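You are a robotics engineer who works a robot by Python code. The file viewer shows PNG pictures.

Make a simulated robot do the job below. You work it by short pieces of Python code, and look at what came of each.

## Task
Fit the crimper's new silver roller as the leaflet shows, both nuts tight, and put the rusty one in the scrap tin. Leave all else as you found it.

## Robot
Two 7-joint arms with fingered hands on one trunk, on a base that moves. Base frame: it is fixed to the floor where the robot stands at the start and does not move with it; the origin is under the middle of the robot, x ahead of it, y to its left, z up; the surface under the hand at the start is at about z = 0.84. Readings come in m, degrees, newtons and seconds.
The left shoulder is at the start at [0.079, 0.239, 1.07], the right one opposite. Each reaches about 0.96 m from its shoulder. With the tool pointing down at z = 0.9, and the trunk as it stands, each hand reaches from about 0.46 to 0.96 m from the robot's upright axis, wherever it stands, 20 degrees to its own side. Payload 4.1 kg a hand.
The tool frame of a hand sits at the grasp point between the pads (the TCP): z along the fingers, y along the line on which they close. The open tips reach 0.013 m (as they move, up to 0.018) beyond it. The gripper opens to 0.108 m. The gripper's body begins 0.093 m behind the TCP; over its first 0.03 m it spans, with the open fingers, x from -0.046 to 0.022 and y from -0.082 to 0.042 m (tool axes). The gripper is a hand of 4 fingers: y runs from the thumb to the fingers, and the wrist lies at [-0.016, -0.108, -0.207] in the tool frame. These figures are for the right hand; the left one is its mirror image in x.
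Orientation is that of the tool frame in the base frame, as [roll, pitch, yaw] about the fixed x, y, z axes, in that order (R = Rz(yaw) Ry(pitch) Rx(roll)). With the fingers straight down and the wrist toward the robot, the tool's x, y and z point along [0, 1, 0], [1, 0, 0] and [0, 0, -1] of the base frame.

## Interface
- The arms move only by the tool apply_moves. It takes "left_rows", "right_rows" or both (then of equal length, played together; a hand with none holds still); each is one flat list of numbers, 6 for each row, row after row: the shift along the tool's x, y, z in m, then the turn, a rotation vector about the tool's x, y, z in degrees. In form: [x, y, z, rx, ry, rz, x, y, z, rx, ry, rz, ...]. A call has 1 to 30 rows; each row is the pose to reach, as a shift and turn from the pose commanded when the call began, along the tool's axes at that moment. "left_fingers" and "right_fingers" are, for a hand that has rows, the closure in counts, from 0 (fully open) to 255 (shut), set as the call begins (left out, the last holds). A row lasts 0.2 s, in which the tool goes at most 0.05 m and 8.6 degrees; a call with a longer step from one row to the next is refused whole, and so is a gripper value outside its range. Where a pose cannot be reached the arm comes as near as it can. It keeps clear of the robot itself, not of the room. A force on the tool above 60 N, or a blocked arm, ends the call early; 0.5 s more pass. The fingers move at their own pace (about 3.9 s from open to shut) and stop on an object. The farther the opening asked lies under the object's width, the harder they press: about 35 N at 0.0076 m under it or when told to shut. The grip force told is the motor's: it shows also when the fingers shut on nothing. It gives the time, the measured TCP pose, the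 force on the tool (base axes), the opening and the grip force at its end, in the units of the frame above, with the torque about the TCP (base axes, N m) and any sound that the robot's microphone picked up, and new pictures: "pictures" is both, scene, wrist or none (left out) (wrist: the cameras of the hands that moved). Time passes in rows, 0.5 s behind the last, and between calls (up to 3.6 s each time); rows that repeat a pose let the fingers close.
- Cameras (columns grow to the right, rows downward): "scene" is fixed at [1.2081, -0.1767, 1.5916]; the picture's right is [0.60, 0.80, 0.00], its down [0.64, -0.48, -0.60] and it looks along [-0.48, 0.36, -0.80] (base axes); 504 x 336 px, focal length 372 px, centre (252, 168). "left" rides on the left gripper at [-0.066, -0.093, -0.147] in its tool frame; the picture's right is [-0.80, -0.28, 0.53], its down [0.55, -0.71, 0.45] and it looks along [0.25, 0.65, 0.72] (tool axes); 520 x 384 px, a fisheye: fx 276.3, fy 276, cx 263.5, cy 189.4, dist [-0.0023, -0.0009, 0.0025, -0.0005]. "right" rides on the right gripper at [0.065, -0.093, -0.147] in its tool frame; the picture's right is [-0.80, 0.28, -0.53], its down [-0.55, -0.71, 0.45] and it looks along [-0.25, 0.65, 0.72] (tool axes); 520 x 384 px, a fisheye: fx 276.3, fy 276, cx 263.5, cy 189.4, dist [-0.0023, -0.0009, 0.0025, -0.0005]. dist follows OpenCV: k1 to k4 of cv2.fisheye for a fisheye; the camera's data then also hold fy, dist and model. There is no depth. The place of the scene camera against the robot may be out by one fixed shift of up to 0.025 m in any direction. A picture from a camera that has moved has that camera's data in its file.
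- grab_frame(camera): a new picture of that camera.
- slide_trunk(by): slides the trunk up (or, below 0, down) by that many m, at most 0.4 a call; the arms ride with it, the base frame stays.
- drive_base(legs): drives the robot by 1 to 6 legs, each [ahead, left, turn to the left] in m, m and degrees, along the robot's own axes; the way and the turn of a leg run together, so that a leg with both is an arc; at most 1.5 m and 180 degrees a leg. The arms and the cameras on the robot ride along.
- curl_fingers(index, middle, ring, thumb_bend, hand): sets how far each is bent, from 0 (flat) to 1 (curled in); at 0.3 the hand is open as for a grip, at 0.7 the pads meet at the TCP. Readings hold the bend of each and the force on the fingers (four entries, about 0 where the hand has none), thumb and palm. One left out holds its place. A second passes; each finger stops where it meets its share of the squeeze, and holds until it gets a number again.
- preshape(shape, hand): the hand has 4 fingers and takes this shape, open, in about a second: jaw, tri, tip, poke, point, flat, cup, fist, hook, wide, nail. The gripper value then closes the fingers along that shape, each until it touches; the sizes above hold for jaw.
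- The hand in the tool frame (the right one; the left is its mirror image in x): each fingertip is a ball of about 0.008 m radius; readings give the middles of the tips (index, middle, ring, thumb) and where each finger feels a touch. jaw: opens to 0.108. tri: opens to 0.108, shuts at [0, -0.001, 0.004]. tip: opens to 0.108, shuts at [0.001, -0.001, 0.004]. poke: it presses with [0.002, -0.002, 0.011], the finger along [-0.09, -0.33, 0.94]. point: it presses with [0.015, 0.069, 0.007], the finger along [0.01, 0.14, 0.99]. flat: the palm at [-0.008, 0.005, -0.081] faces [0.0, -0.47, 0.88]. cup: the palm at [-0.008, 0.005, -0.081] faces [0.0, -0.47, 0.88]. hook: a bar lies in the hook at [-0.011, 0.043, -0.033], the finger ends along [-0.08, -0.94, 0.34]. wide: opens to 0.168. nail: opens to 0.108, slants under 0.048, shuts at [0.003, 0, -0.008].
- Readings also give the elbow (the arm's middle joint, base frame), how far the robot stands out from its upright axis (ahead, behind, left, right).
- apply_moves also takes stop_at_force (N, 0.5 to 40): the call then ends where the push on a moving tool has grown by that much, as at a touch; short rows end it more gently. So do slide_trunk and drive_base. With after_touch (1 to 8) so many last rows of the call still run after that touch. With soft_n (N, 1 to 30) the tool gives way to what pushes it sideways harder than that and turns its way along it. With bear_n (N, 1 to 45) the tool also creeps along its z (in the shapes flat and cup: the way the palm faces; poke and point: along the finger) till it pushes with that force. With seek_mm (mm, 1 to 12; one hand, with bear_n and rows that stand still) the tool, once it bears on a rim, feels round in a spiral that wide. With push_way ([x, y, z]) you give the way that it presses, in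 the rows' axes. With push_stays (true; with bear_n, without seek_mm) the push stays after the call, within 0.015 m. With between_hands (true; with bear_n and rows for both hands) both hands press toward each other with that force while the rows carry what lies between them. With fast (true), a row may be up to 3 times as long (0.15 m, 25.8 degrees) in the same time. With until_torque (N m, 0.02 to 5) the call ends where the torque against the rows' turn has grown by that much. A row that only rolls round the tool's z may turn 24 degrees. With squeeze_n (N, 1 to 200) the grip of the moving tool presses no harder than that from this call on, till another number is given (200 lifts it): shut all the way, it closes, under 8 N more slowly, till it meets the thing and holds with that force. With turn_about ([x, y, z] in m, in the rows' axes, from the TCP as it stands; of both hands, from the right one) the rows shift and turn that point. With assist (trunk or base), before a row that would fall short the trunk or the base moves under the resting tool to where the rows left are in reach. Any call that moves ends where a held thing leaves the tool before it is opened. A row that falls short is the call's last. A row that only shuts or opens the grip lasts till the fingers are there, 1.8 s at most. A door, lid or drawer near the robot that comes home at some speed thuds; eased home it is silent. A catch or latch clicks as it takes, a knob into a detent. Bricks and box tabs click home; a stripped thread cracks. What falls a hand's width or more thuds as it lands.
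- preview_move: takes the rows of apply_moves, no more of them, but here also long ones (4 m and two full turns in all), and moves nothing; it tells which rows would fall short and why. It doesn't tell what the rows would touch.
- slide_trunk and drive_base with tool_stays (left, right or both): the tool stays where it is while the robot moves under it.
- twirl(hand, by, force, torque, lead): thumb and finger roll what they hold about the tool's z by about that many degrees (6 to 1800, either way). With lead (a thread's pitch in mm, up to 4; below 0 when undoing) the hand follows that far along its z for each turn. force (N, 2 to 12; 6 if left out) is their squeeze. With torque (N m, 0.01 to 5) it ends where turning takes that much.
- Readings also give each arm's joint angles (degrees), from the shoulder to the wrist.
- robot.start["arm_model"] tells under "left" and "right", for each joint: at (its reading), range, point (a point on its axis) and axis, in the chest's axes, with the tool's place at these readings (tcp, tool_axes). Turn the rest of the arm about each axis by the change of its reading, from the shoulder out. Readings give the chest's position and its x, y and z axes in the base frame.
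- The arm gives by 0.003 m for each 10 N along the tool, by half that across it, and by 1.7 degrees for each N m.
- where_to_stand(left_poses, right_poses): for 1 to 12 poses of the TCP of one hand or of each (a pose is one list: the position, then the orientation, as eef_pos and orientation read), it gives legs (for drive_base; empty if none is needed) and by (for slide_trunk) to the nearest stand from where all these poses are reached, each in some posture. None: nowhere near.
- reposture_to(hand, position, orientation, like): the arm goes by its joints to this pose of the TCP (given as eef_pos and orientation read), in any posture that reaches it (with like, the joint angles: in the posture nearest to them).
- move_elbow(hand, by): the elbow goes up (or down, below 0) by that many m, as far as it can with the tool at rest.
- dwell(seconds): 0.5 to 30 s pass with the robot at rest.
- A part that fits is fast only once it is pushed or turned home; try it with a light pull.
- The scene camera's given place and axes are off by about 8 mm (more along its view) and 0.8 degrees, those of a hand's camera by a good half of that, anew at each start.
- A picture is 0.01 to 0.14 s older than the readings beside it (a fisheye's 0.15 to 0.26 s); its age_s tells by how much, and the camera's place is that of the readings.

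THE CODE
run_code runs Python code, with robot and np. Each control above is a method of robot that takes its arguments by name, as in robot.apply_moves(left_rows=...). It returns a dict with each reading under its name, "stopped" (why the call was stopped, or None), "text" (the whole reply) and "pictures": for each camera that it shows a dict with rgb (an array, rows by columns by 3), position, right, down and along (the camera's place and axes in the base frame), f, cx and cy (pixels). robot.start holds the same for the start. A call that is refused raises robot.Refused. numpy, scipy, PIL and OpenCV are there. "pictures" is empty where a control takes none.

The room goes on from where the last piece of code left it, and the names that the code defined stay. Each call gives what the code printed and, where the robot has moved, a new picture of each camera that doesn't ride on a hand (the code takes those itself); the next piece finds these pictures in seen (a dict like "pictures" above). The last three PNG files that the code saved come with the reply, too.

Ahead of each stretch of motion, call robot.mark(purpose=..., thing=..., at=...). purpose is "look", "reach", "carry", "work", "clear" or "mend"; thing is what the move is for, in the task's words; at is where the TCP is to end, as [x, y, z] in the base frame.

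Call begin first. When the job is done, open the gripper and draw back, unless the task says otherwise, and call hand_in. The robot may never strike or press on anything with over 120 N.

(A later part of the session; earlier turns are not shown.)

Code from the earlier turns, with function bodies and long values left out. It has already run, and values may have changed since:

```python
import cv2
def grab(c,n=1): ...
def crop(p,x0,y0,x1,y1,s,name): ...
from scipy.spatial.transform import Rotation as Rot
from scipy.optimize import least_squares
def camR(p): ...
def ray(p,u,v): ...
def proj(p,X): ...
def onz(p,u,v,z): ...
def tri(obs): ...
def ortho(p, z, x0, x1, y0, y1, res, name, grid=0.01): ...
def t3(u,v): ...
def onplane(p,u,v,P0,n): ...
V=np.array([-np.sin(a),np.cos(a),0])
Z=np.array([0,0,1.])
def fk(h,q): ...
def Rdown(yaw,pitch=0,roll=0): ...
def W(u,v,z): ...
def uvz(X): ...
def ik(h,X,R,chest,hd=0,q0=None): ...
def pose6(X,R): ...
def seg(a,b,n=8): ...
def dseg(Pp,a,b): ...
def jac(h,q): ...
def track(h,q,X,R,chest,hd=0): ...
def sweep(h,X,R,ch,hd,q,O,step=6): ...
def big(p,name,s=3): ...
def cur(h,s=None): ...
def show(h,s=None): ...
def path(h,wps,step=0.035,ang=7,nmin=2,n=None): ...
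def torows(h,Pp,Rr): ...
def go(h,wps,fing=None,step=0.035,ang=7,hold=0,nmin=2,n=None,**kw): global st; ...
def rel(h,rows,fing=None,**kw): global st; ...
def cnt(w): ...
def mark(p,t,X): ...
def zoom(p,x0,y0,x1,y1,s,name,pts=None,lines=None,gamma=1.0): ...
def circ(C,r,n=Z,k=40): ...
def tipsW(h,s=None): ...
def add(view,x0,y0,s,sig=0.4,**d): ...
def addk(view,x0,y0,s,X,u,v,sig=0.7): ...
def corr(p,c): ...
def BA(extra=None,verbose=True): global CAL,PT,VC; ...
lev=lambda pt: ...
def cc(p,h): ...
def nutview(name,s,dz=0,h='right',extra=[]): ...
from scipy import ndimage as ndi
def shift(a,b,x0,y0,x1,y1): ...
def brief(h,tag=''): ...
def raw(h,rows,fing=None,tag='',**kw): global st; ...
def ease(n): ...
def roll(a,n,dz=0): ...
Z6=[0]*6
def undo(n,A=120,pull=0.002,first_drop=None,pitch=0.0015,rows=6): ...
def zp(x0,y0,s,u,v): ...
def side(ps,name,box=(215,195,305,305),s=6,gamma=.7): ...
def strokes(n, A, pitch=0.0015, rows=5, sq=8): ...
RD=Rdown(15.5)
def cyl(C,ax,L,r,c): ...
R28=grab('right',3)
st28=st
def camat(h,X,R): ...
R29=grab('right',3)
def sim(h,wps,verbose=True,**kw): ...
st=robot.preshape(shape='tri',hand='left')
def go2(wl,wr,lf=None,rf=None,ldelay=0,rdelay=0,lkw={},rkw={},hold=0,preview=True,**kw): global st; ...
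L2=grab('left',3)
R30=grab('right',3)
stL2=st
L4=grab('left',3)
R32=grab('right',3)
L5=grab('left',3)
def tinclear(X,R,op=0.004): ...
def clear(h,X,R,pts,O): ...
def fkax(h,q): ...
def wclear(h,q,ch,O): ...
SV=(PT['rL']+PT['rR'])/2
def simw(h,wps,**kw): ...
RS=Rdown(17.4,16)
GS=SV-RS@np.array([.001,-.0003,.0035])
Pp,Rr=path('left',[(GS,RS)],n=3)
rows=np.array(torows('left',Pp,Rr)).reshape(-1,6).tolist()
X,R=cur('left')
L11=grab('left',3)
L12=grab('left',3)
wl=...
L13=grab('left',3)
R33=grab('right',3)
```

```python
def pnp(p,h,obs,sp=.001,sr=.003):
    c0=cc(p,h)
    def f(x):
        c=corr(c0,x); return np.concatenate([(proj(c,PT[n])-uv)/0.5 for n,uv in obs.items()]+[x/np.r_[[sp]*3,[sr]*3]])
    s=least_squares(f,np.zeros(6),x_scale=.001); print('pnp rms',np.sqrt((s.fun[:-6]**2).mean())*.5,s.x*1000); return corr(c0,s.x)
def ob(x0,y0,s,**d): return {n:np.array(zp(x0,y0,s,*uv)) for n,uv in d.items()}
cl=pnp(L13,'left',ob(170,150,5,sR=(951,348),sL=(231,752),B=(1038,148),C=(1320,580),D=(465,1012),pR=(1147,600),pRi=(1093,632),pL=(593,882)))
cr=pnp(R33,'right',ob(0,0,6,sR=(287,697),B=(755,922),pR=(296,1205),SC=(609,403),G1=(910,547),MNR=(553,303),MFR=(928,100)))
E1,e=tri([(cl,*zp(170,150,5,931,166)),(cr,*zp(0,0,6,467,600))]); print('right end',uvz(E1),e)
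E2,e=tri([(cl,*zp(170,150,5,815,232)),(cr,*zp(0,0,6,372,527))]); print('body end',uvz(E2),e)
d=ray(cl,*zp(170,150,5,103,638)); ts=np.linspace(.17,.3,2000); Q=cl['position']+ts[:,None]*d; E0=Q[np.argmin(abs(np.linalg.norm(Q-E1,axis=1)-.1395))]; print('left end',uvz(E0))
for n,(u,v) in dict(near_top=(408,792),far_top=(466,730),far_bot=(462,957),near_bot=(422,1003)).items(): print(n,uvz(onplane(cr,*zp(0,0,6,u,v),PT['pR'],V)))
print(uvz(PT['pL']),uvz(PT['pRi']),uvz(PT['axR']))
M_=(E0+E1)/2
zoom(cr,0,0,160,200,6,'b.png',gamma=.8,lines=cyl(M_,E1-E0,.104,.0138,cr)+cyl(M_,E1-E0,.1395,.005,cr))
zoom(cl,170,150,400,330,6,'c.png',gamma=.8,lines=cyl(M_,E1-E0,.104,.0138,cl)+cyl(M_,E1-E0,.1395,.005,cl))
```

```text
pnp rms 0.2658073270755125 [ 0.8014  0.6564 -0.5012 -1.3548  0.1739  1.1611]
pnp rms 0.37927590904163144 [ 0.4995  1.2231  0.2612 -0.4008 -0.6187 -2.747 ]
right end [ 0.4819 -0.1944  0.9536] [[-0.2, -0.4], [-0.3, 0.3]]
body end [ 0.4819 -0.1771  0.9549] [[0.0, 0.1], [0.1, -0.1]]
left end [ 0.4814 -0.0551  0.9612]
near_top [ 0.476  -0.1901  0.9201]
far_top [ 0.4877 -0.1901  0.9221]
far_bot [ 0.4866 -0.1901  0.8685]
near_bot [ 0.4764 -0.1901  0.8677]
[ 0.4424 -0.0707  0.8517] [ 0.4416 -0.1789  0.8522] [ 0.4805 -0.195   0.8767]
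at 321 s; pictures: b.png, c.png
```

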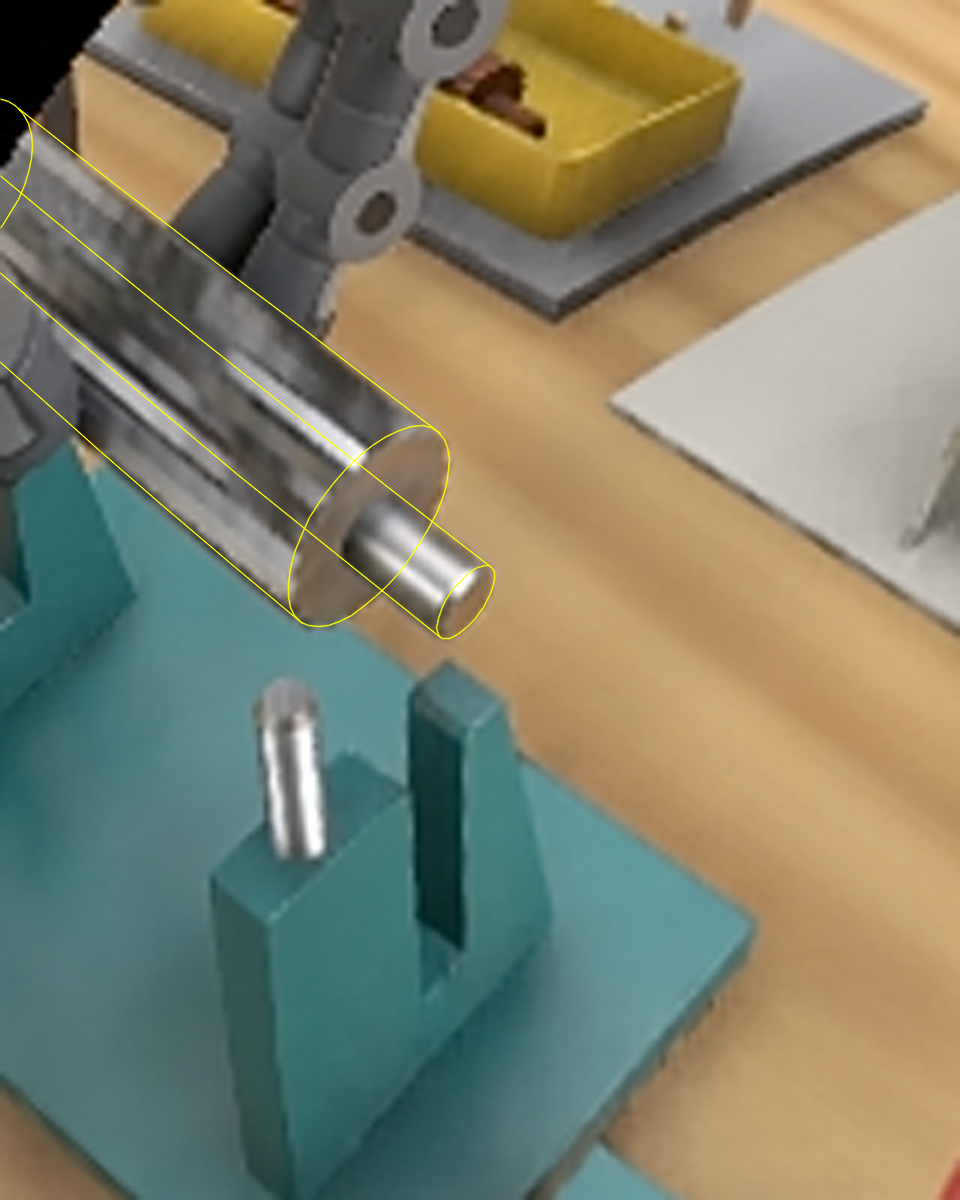

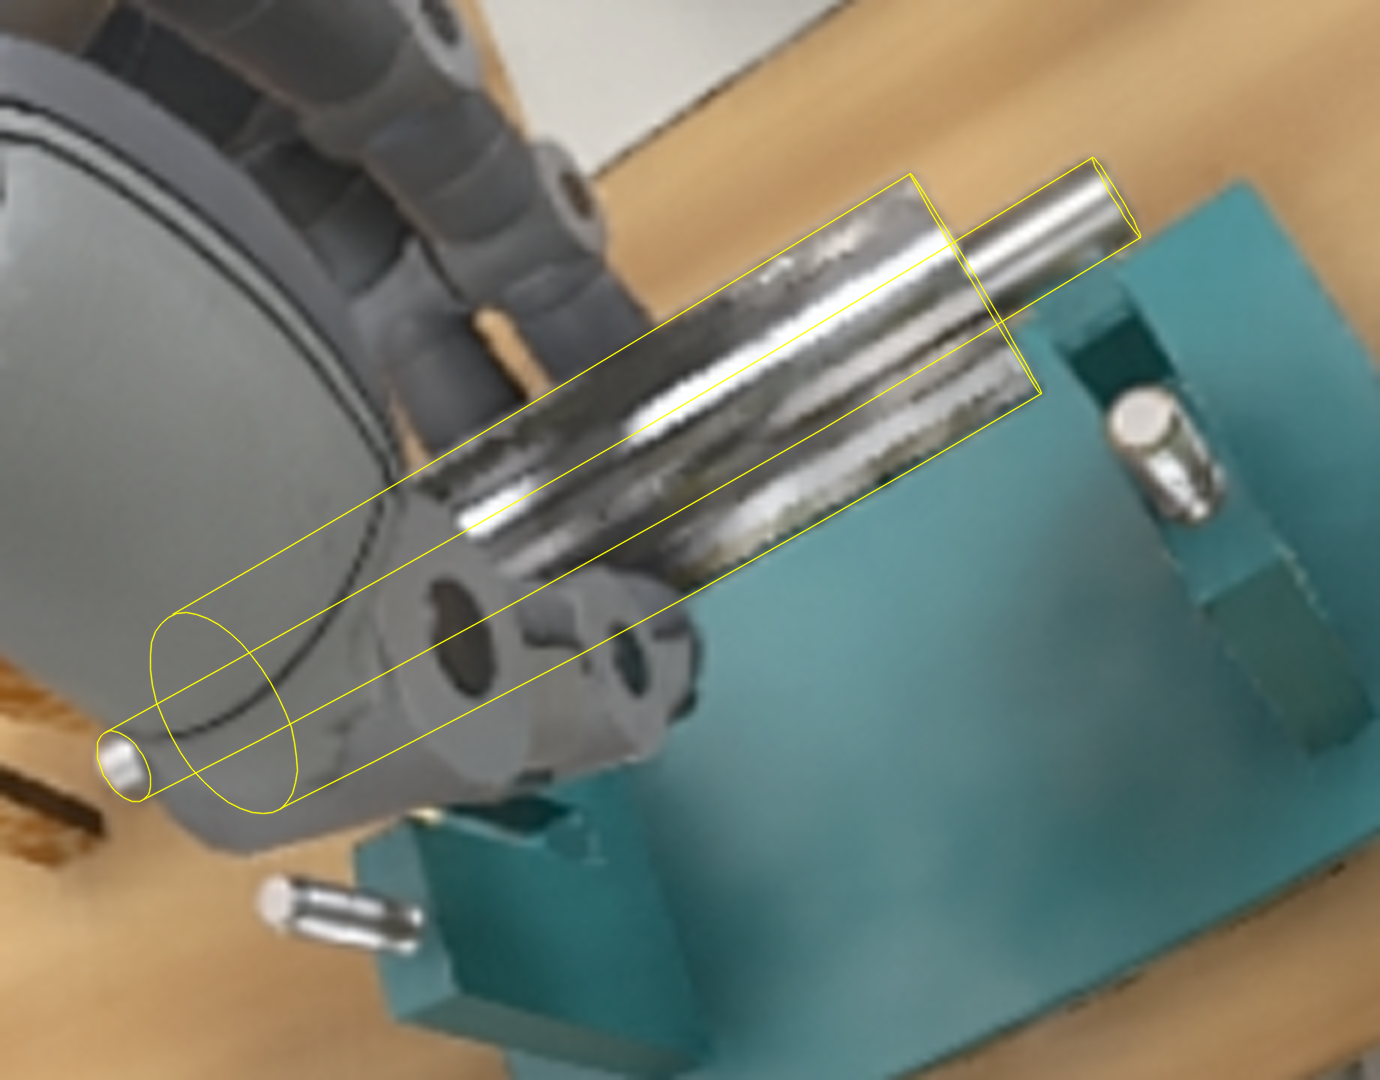

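```python
X,R=cur('left'); rows=[]
for k in range(1,18):
    e=min(1,k/3); d=R.T@W(-0.0002*e,0.0002*e,-0.005*k); rows.append(list(d)+[0,-3*e,0])
raw('left',rows,stop_at_force=4,tag='down')
L14=grab('left',3); R34=grab('right',3); stL14=st
side([L4,L14],'a.png',box=(170,130,390,350),s=4,gamma=.8)
side([R32,R34],'b.png',box=(0,50,140,220),s=6,gamma=.8)
```

```text
down t 325.1 [ 0.4812 -0.1253  0.8797] ori [-179.9, 2.9, 105.5] F [ 1.3  0.5 -0.3] Tz 0.0 w 0.0249 ff 7.2 14.2 touch [[-0.0093, 0.0148, 0.0038], [0.0086, 0.0154, 0.0035], [0.001, -0.0141, 0.0033]] stopped in row 17 (left hand): the force on the tool changed by as much as was asked; the commanded pose now lies on the row's line, as far along as the tool got []
at 325 s; pictures: scene, a.png, b.png
```

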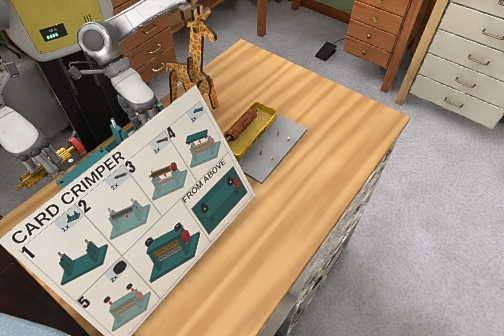

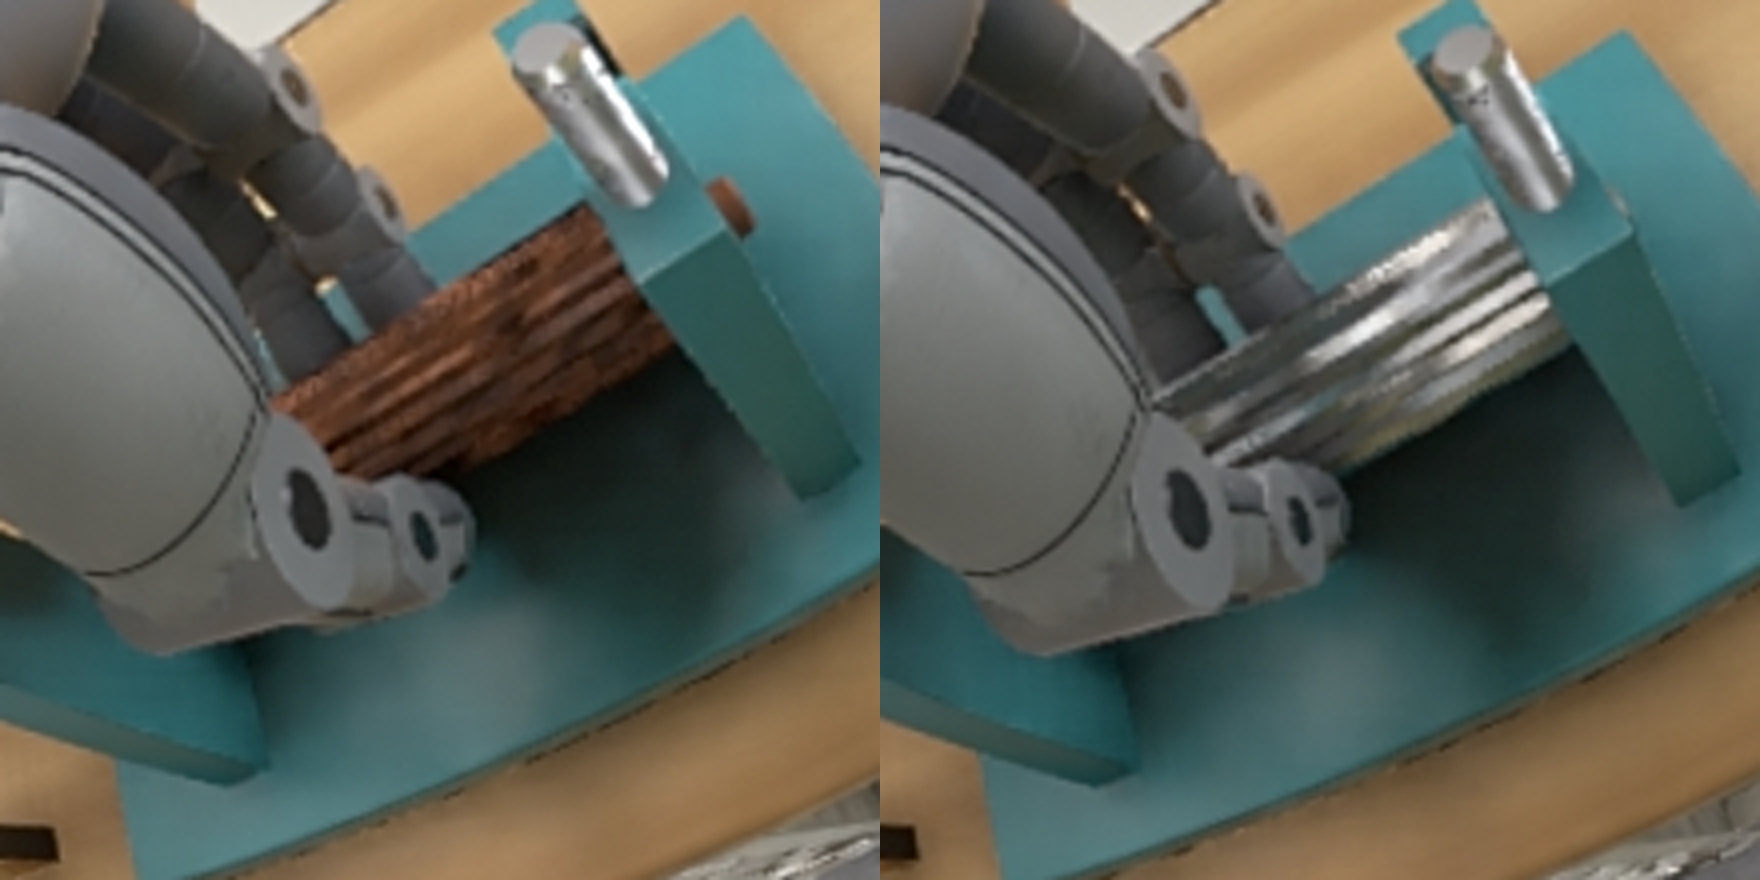

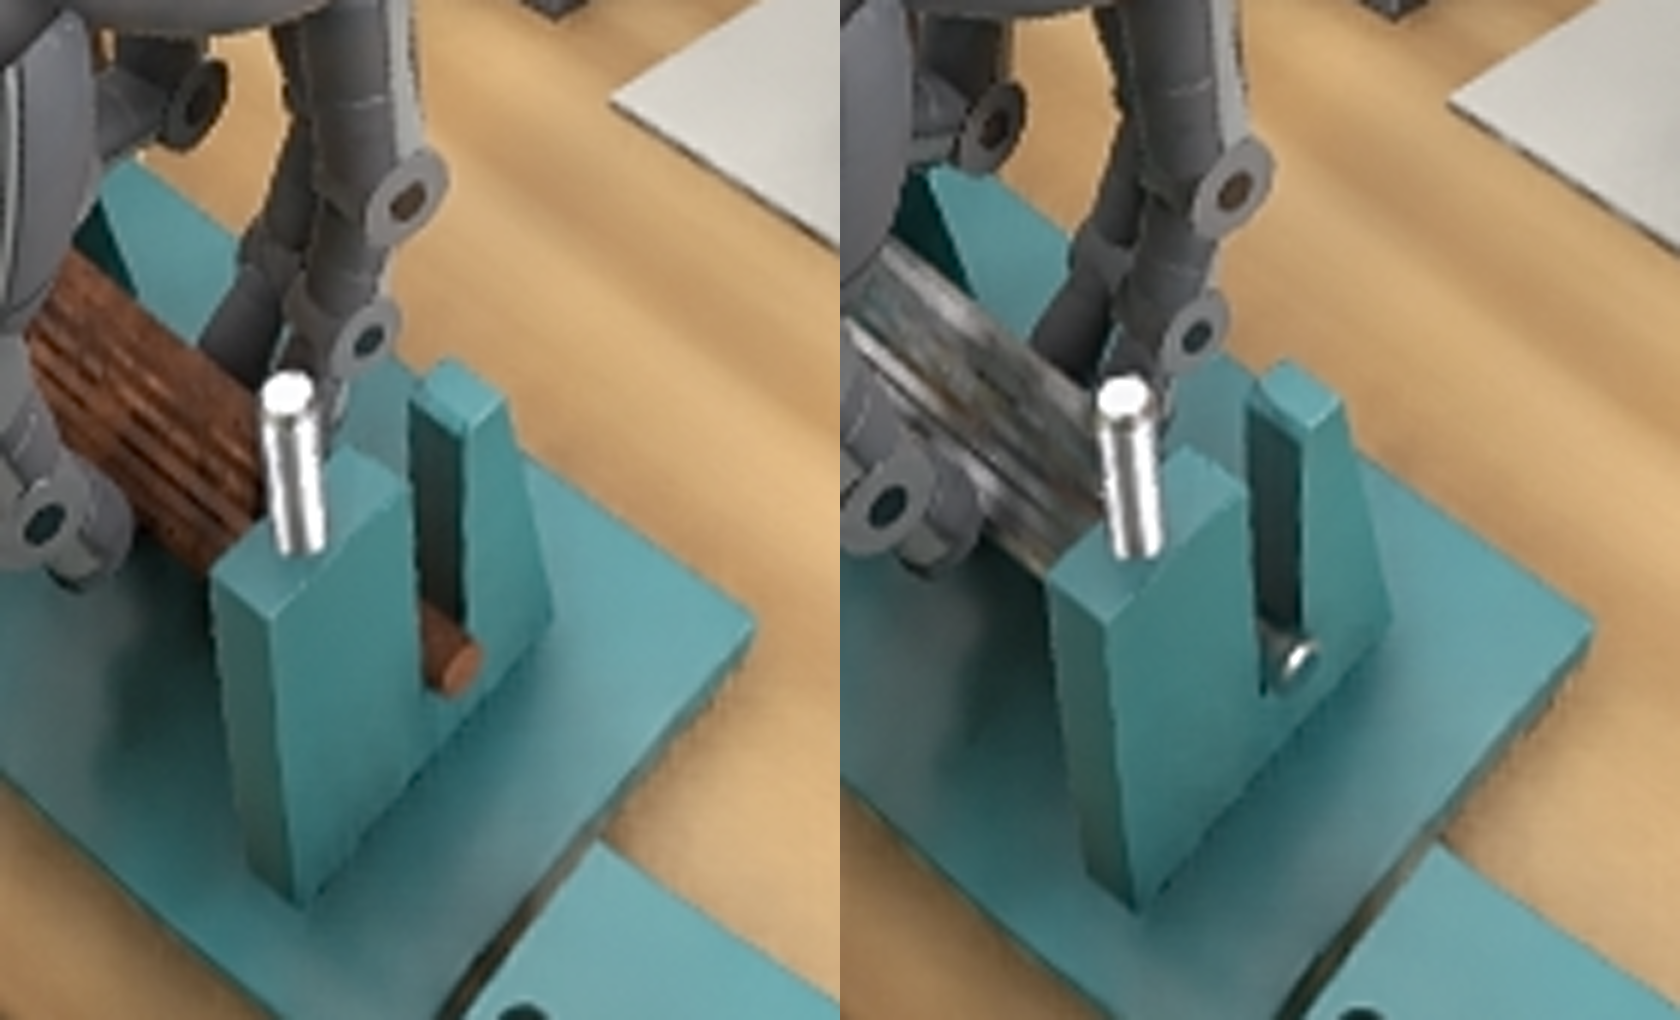

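```python
LH=W(.55,.28,1.03); mark('clear','silver roller',LH)
raw('left',[Z6],fing=cnt(0.042),tag='open')
wl=[(W(.481,-.127,.94),Rdown(15.5,0,-1)),(W(.479,-.125,1.03),RD),(W(.468,-.095,1.12),RD),(W(.455,.05,1.16),RD),(W(.50,.21,1.125),Rdown(8)),(LH,Rdown(2))]
print(simw('left',wl))
side([R28,R29,R34],'a.png',box=(130,140,370,320),s=3)
```

```text
open t 326.8 [ 0.4811 -0.1255  0.8798] ori [-179.8, 2.9, 105.5] F [-0.1  0.1  0. ] Tz 0.0 w 0.0428 ff 0.0 0.0 touch []  []
[[0.076 0.085 0.098 0.114 0.131 0.147 0.17  0.194 0.21  0.227 0.243 0.248 0.25  0.251 0.25  0.251 0.254 0.253 0.25  0.244 0.237 0.232 0.228]
 [0.056 0.065 0.07  0.074 0.076 0.077 0.077 0.072 0.064 0.052 0.047 0.049 0.053 0.051 0.053 0.065 0.069 0.077 0.09  0.107 0.125 0.134 0.14 ]
 [0.163 0.151 0.141 0.134 0.131 0.135 0.143 0.153 0.161 0.174 0.192 0.215 0.233 0.246 0.259 0.272 0.286 0.298 0.308 0.318 0.327 0.336 0.344]]
every row is in reach
0.04740038847797291
at 327 s; pictures: scene
```

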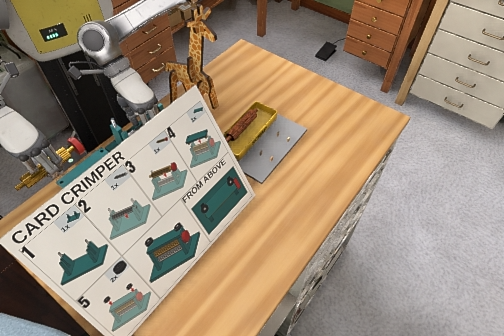

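View /workdir/runs/start0/a.png

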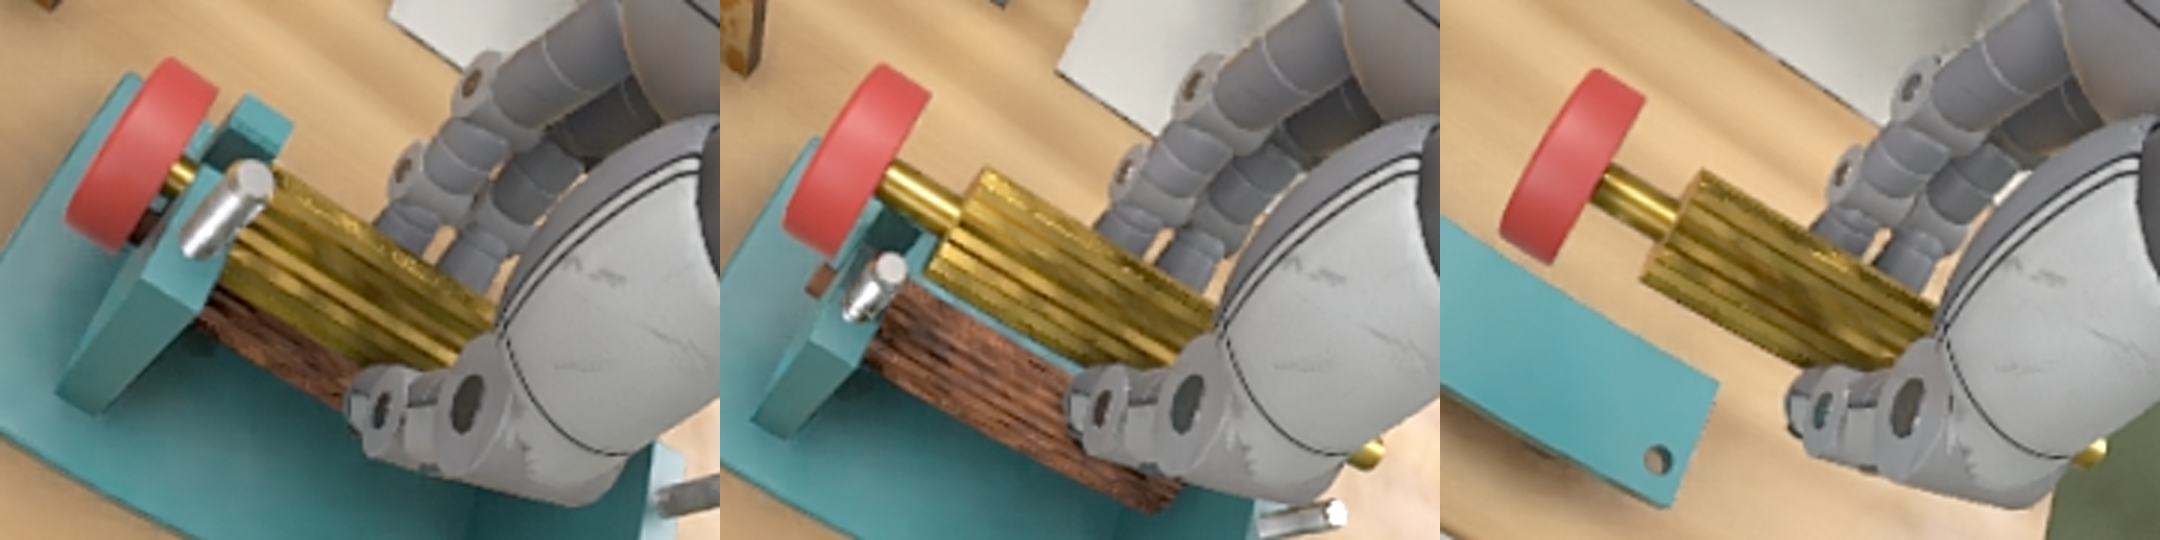

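```python
ct=camat('right',np.zeros(3),np.eye(3))   # right camera in tool frame
def redcont(p,box=(130,140,230,250)):
    x0,y0,x1,y1=box; a=cv2.resize(p['rgb'][y0:y1,x0:x1].astype(np.float32),None,fx=4,fy=4,interpolation=cv2.INTER_CUBIC)
    m=((a[...,0]>1.55*a[...,1])&(a[...,2]>0.72*a[...,1])&(a[...,0]>70)).astype(np.uint8)
    m=cv2.morphologyEx(m,cv2.MORPH_OPEN,np.ones((7,7),np.uint8))
    cs,_=cv2.findContours(m,cv2.RETR_EXTERNAL,cv2.CHAIN_APPROX_NONE); c=max(cs,key=len)[:,0,:]
    return (c+.5)/4-.5+[x0,y0]
DIRS=np.array([[np.cos(t),np.sin(t)] for t in np.linspace(0,2*np.pi,36,endpoint=False)])
def supp(Q): return (Q@DIRS.T).max(0)
def axis(x): return np.array([x[0],x[1],x[2]]),Rot.from_rotvec([0,x[3],x[4]]).apply([1,0,0])
def knob(x,k,cam=ct):
    C,a=axis(x); return proj(cam,np.array(circ(C+a*k[0],k[2],a,90)+circ(C+a*k[1],k[2],a,90)))
c28=pnp(R28,'right',ob(120,140,6,sL=(570,358),pL=(258,836),pRi=(960,1178),pR=(1015,1203),A=(320,140),SC=(836,37)))
# seated axis in the tool frame
X28,Rr28=cur('right',st28); c0=cc(R28,'right')
def totool(Xw,c): return ct['position']+camR(ct)@(camR(c).T@(Xw-c['position']))
Cs=totool(W(.4813,-.1248,.9035),c28); As=totool(W(.4813-.0002,-.0248,.9035),c28)-Cs; As/=np.linalg.norm(As); print(Cs,As)
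x28=np.r_[Cs,-As[2],As[1]]
s28=supp(redcont(R28)); kf=least_squares(lambda k:supp(knob(x28,k))-s28,[.07,.082,.019]); print('knob',kf.x,kf.fun.std()); KB=kf.x; bias=kf.fun
def fitbrass(p,end=None):
    s=supp(redcont(p))
    def f(x):
        C,a=axis(x); g=C+a*(-x28[0]); g0=Cs+As*(-x28[0])
        r=[(supp(knob(x,KB))-bias-s)/0.6,(g-g0)/np.array([.001,.0005,.001])]
        if end is not None: r.append((proj(ct,C-a*.07)-end)/0.7)
        return np.concatenate(r)
    r=least_squares(f,x28); sd=np.sqrt(np.diag(np.linalg.inv(r.jac.T@r.jac))); print(r.x[:3],np.degrees(r.x[3:]),'sd',np.degrees(sd[3:]),r.fun.std()); return r.x
x29=fitbrass(R29); x34=fitbrass(R34)
C,a=axis(x34); c=dict(ct); c['rgb']=R34['rgb']
zoom(c,130,140,370,320,6,'d.png',lines=cyl(C,a,.104,.0138,c)+cyl(C,a,.14,.005,c)+[circ(C+a*KB[0],KB[2],a),circ(C+a*KB[1],KB[2],a)])
Xr,Rr=cur('right',stL2); C,a=axis(fitbrass(R30)); C=Xr+Rr@C; a=Rr@a; c=VC['L2']
zoom(c,440,80,520,190,8,'e.png',lines=cyl(C,a,.104,.0138,c)+[circ(C+a*KB[0],KB[2],a),circ(C+a*KB[1],KB[2],a)]);
```

```text
pnp rms 0.3709474269540069 [0.4102 0.387  0.8116 0.3018 1.282  2.1167]
[-0.0077 -0.0009  0.0009] [ 1.      0.0005 -0.0026]
knob [0.0717 0.0838 0.0198] 0.6476814398193214
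[-0.0075 -0.0011  0.0013] [-1.3698 -0.0501] sd [0.6607 0.4084] 0.40090215640017635
[-0.0073 -0.0012  0.0015] [-1.1176 -1.3821] sd [0.6143 0.3878] 0.48160438713787995
[-0.0075 -0.0005  0.0022] [-1.0867 -0.0001] sd [0.6585 0.414 ] 0.7576516606750467
at 327 s; pictures: d.png, e.png
```

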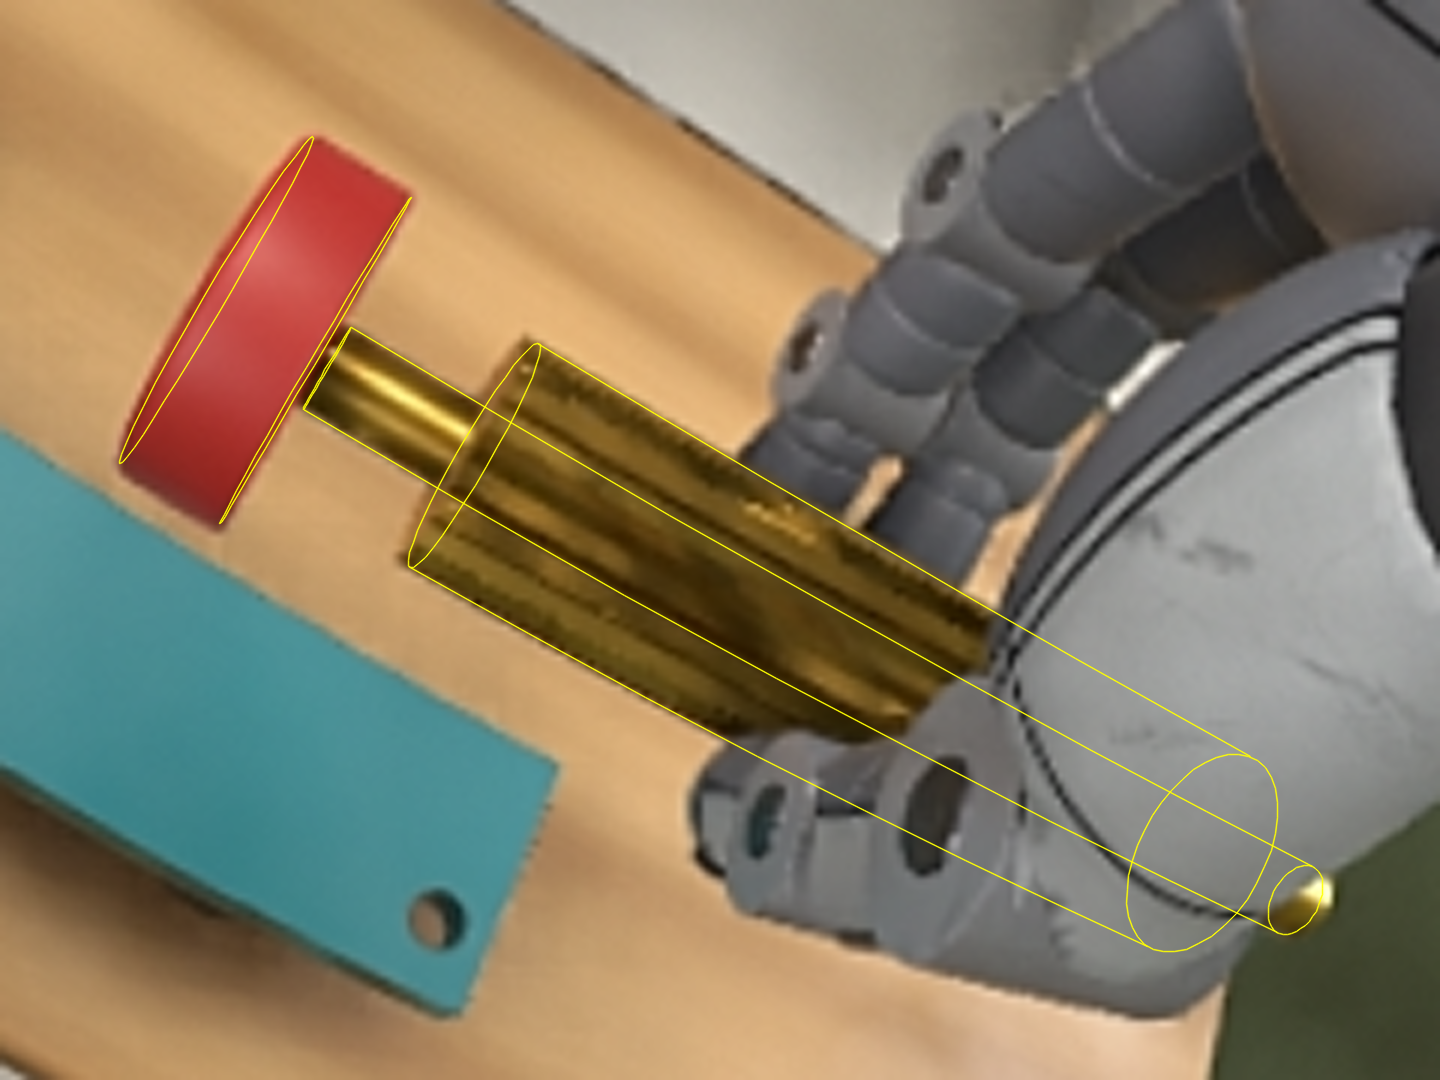

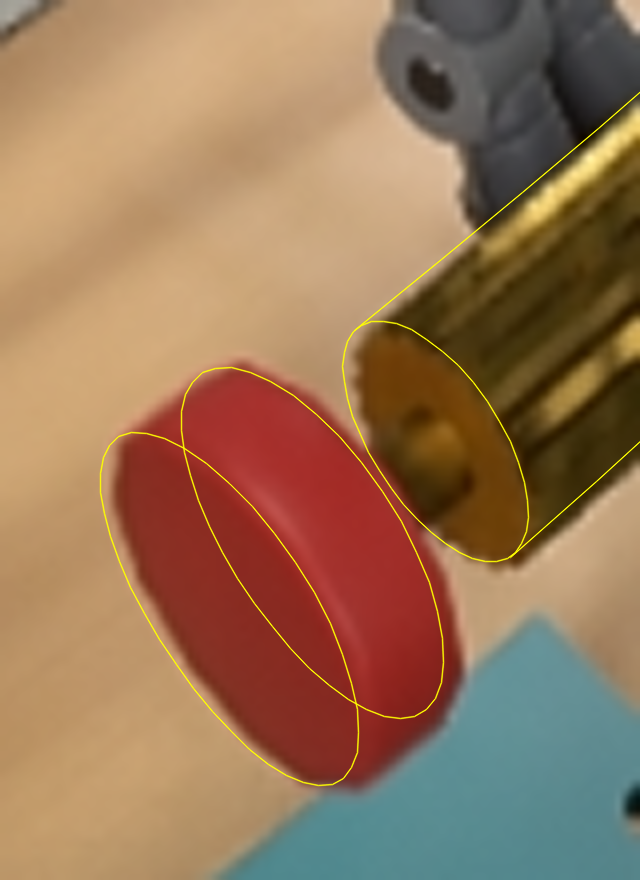

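```python
def redcont(p,box=(130,140,230,250)):
    x0,y0,x1,y1=box; a=cv2.resize(p['rgb'][y0:y1,x0:x1].astype(np.float32),None,fx=4,fy=4,interpolation=cv2.INTER_CUBIC)
    r=a[...,0]-2*a[...,1]+a[...,2]; hi=ndi.maximum_filter(ndi.gaussian_filter(r,3),21); lo=ndi.minimum_filter(ndi.gaussian_filter(r,3),21)
    m=(((r>(hi+lo)/2)&(hi>55))|(lo>40)).astype(np.uint8); m=cv2.morphologyEx(m,cv2.MORPH_CLOSE,np.ones((15,15),np.uint8))
    m=cv2.morphologyEx(m,cv2.MORPH_OPEN,np.ones((3,3),np.uint8))
    cs,_=cv2.findContours(m,cv2.RETR_EXTERNAL,cv2.CHAIN_APPROX_NONE); c=max(cs,key=len)[:,0,:]
    return (c+.5)/4-.5+[x0,y0]
s28=supp(redcont(R28)); kf=least_squares(lambda k:supp(knob(x28,k))-s28,[.07,.082,.019]); print('knob',kf.x,kf.fun.std()); KB=kf.x; bias=kf.fun
R35=grab('right',4)
for p in (R29,R30,R32,R34,R35): fitbrass(p)
s2=supp(redcont(L2,(445,115,505,185))); s1=supp(redcont(R30)); c30=VC['R30']
cl_t=dict(VC['L2']); Mx=camR(ct)@camR(c30).T; cl_t['position']=totool(VC['L2']['position'],c30)
for k in ('right','down','along'): cl_t[k]=Mx@VC['L2'][k]
def f(x):
    C,a=axis(x); g=C+a*(-x28[0]); g0=Cs+As*(-x28[0])
    return np.concatenate([(supp(knob(x,KB))-bias-s1)/0.6,(supp(knob(x,KB,cl_t))-s2)/1.0,(g-g0)/np.array([.001,.0005,.001])])
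r=least_squares(f,x28); print('two views',r.x[:3],np.degrees(r.x[3:]),r.fun.std())
```

```text
knob [0.0716 0.084  0.02  ] 0.5705121725113718
[-0.0075 -0.0007  0.0007] [-1.8306 -0.3093] sd [0.6577 0.3936] 0.354347010926836
[-0.0077 -0.0007  0.0006] [-2.3525  0.3387] sd [0.6541 0.3929] 0.4862919186279762
[-0.0078 -0.0008  0.0006] [-0.6732 -0.1624] sd [0.6406 0.401 ] 0.4070209448223699
[-0.0074 -0.0007  0.0008] [-2.4957 -1.0117] sd [0.6272 0.384 ] 0.4118848946953131
[-0.0075 -0.0008  0.0007] [-1.6455 -0.8631] sd [0.6355 0.4043] 0.4694403394712913
two views [-0.0077 -0.0007  0.0009] [-2.1124  0.2334] 0.5316663661755613
at 327 s; pictures: none, as the robot has not moved
```

```python
RB=Rdown(15.5,0,1.8)
mark('carry','brass roller',W(.4817,-.1173,.903))
wr=[(W(.475,-.31,.995),RD),(W(.482,-.20,1.0),RB),(W(.483,-.125,.988),RB),(W(.482,-.1173,.95),RB)]
go2(wl,wr,rdelay=11,rkw=dict(step=0.025),hold=2)
R36=grab('right',3); st36=st
zoom(cc(R36,'right'),120,140,370,350,6,'a.png',pts=[PT[n] for n in ['sL','sR','pL','pRi','pR','A','SC','C']],gamma=.8)
zoom(grab('scene',2),80,60,190,160,9,'b.png');
```

```text
27 every row is in reach
t 333.4 left uvz [0.5511 0.2805 1.0308] ori [179.8, 0.1, 92.2] F [-0.9  0.  -1.5] T [0.0, -0.01, -0.01] w 0.0431 gf 0.0 ff [0.0, 0.0, 0.1, 0.0, 0.0, 0.0] stopped None
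   tips [[-0.0096, 0.0285, 0.0034], [0.0094, 0.0288, 0.004], [0.028, -0.0065, -0.0596], [0.0016, -0.0289, 0.0022]] q [92.6, 111.0, -79.0, 136.9, 82.4, -63.0, 54.7] elbow [0.2  0.57 1.21] chest [-0.0457, 0.0015, 1.0701]
   * left_mean force : [0.06, 0.07, -0.02]
   * right_mean force : [0.13, -0.13, -2.59]
   * right_touch : [[0.0101, 0.0125, 0.0015], [-0.0094, 0.0117, 0.0018], None, [-0.0012, -0.016, 0.0026]]
   * left joints allow a turn about the tool's z of : [220.0, -120.0]
   * right joints allow a turn about the tool's z of : [360.0, -40.0]
t 333.4 right uvz [ 0.4823 -0.1161  0.9499] ori [-180.0, -1.7, 105.2] F [-0.7 -0.  -3.1] T [0.02, 0.0, 0.0] w 0.0221 gf 16.3 ff [7.6, 6.1, 0.0, 0.1, 14.1, 0.1] stopped None
   tips [[0.01, 0.0164, 0.0043], [-0.0093, 0.017, 0.0038], [-0.0277, -0.0044, -0.071], [-0.0007, -0.0201, 0.0032]] q [120.2, 45.8, -102.3, 110.1, -100.3, 53.3, -97.8] elbow [ 0.24 -0.41  1.31] chest [-0.0457, 0.0015, 1.0701]
   * left_mean force : [0.06, 0.07, -0.02]
   * right_mean force : [0.13, -0.13, -2.59]
   * right_touch : [[0.0101, 0.0125, 0.0015], [-0.0094, 0.0117, 0.0018], None, [-0.0012, -0.016, 0.0026]]
   * left joints allow a turn about the tool's z of : [220.0, -120.0]
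   * right joints allow a turn about the tool's z of : [360.0, -40.0]
at 333 s; pictures: scene, a.png, b.png
```

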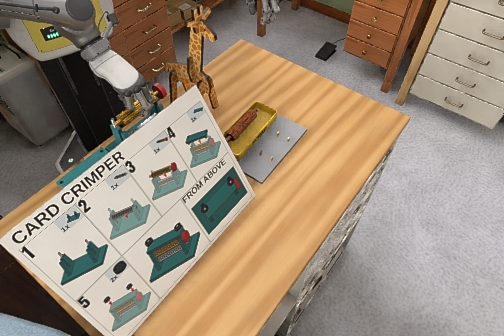

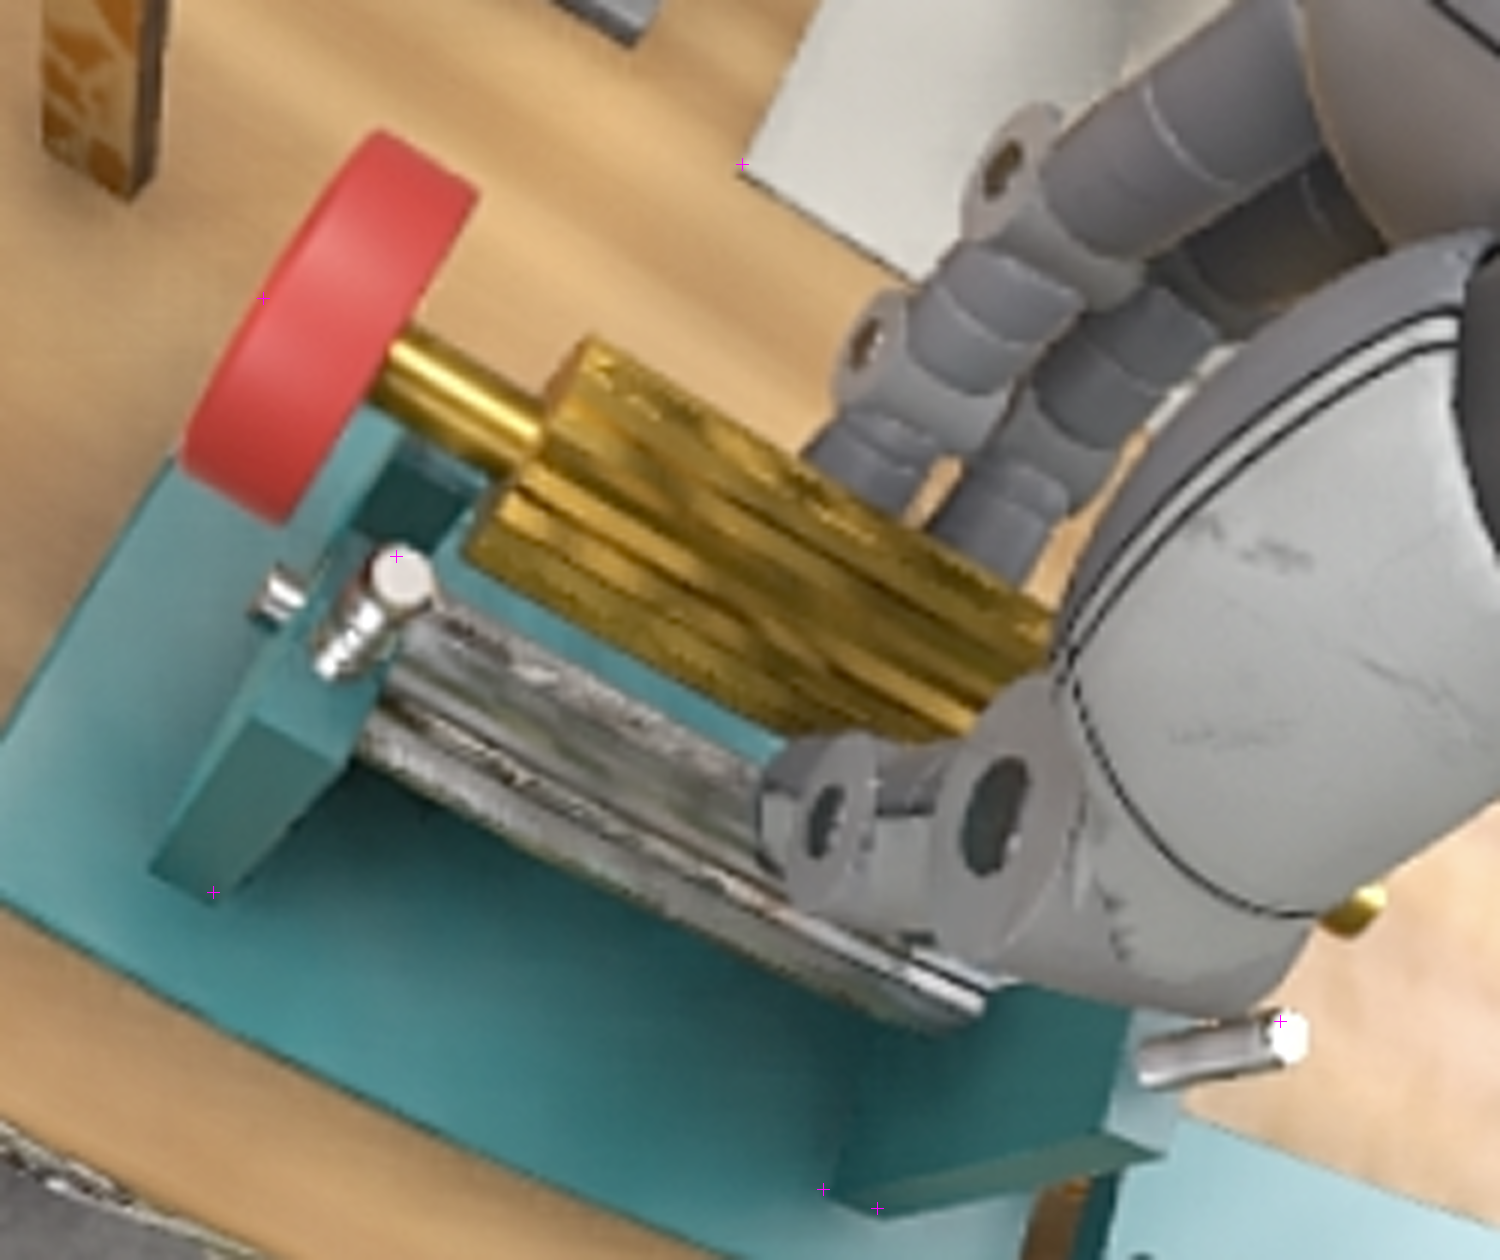

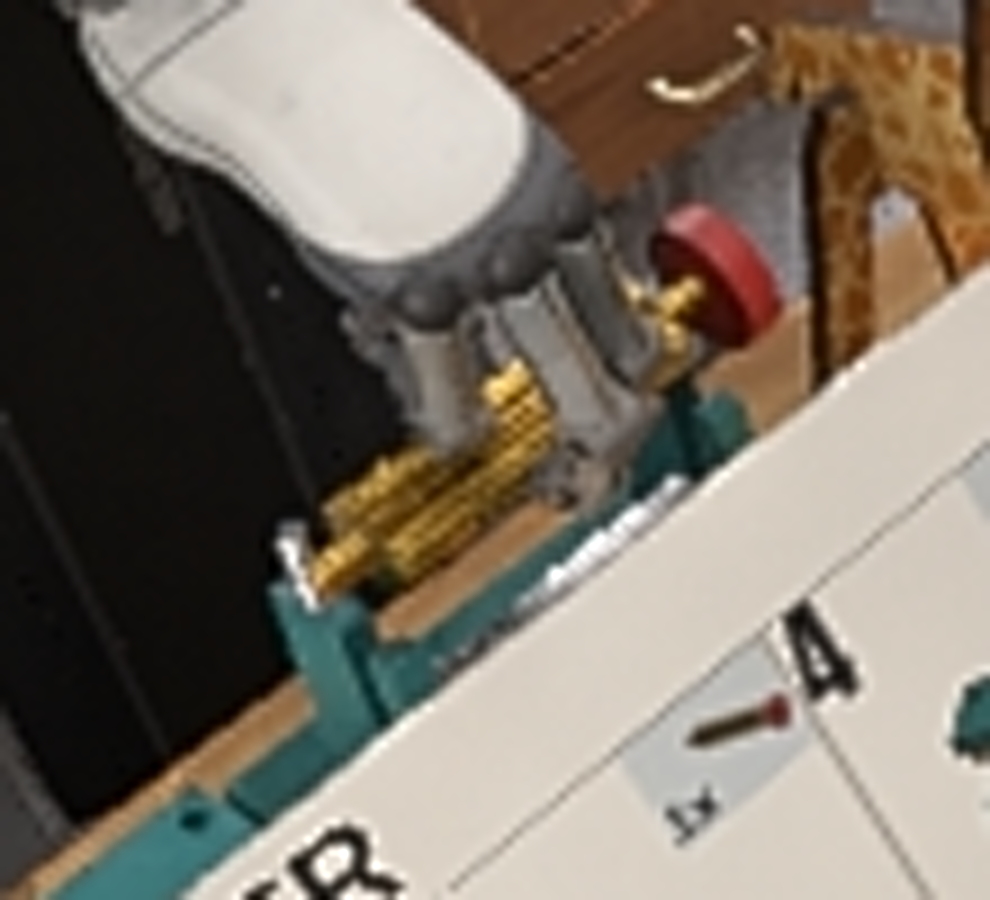

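```python
c36=pnp(R36,'right',ob(120,140,6,sL=(402,575),sR=(1288,1037),pL=(213,906),pRi=(828,1202),pR=(884,1222),SC=(738,174),MNR=(632,42)),sp=.0015)
def toworld(Xt,c): return c['position']+camR(c)@(camR(ct).T@(Xt-ct['position']))
x=fitbrass(R36); C,a=axis(x)
for t in (-.06,0,.06): print(t,uvz(toworld(C+a*t,c36)))
print('TCP',uvz(toworld(np.zeros(3),c36)),'seated TCP',uvz(toworld(np.zeros(3),c28)))
print('end',uvz(tri([(c36,*zp(120,140,6,1358,903)),(VC['S0'],*zp(80,60,9,315,585))])[0]))
Cw=toworld(C,c36); aw=toworld(C+a,c36)-Cw; c=dict(VC['S0']); c['rgb']=grab('scene',2)['rgb']
zoom(c,100,70,180,140,14,'b.png',lines=cyl(Cw,aw,.104,.0138,c)+cyl(Cw,aw,.141,.005,c)+[circ(Cw+aw*KB[0],KB[2],aw),circ(Cw+aw*KB[1],KB[2],aw)],pts=[PT['sR']]);
```

```text
pnp rms 0.3942350679414769 [-1.1043 -1.1341  0.6603  3.6317  3.3584  3.1047]
[-0.0074 -0.001   0.0013] [-0.6457 -1.2652] sd [0.5963 0.3865] 0.33968375599736284
-0.06 [ 0.4833 -0.1829  0.9472]
0 [ 0.482  -0.123   0.9483]
0.06 [ 0.4807 -0.063   0.9494]
TCP [ 0.483  -0.1156  0.9497] seated TCP [ 0.4821 -0.1171  0.9043]
end [ 0.4826 -0.1926  0.9483]
at 333 s; pictures: b.png
```

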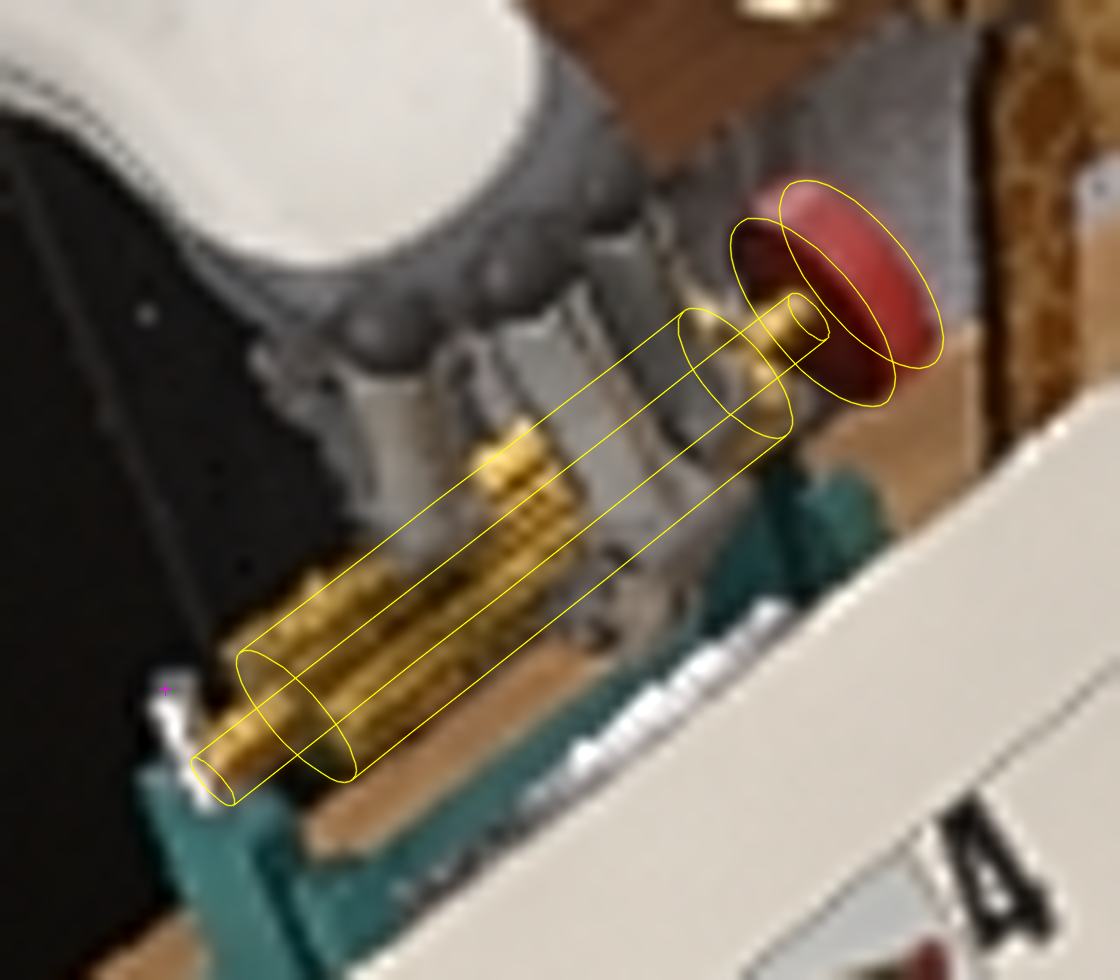

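```python
X,R=cur('right'); rows=[]
for k in range(1,12):
    e=min(1,k/2); d=R.T@W(-0.0006*e,-0.0017*e,-min(0.0048*k-0.002,0.05)); rows.append(list(d)+[0,-0.4*e,0.7*e])
raw('right',rows,stop_at_force=4,tag='down')
R37=grab('right',3); st37=st
side([R28,R37],'a.png',box=(120,140,370,350),s=3)
```

```text
down t 336.3 [ 0.4826 -0.1184  0.904 ] ori [179.8, -1.3, 104.8] F [ 3.1  0.4 -2.7] Tz -0.03 w 0.0226 ff 7.9 13.0 touch [[0.0093, 0.0123, 0.0015], [-0.0084, 0.0114, 0.0011], [-0.0015, -0.0149, 0.0025]] stopped in row 11 (right hand): the force on the tool changed by as much as was asked; the commanded pose now lies on the row's line, as far along as the tool got []
at 336 s; pictures: scene, a.png
```

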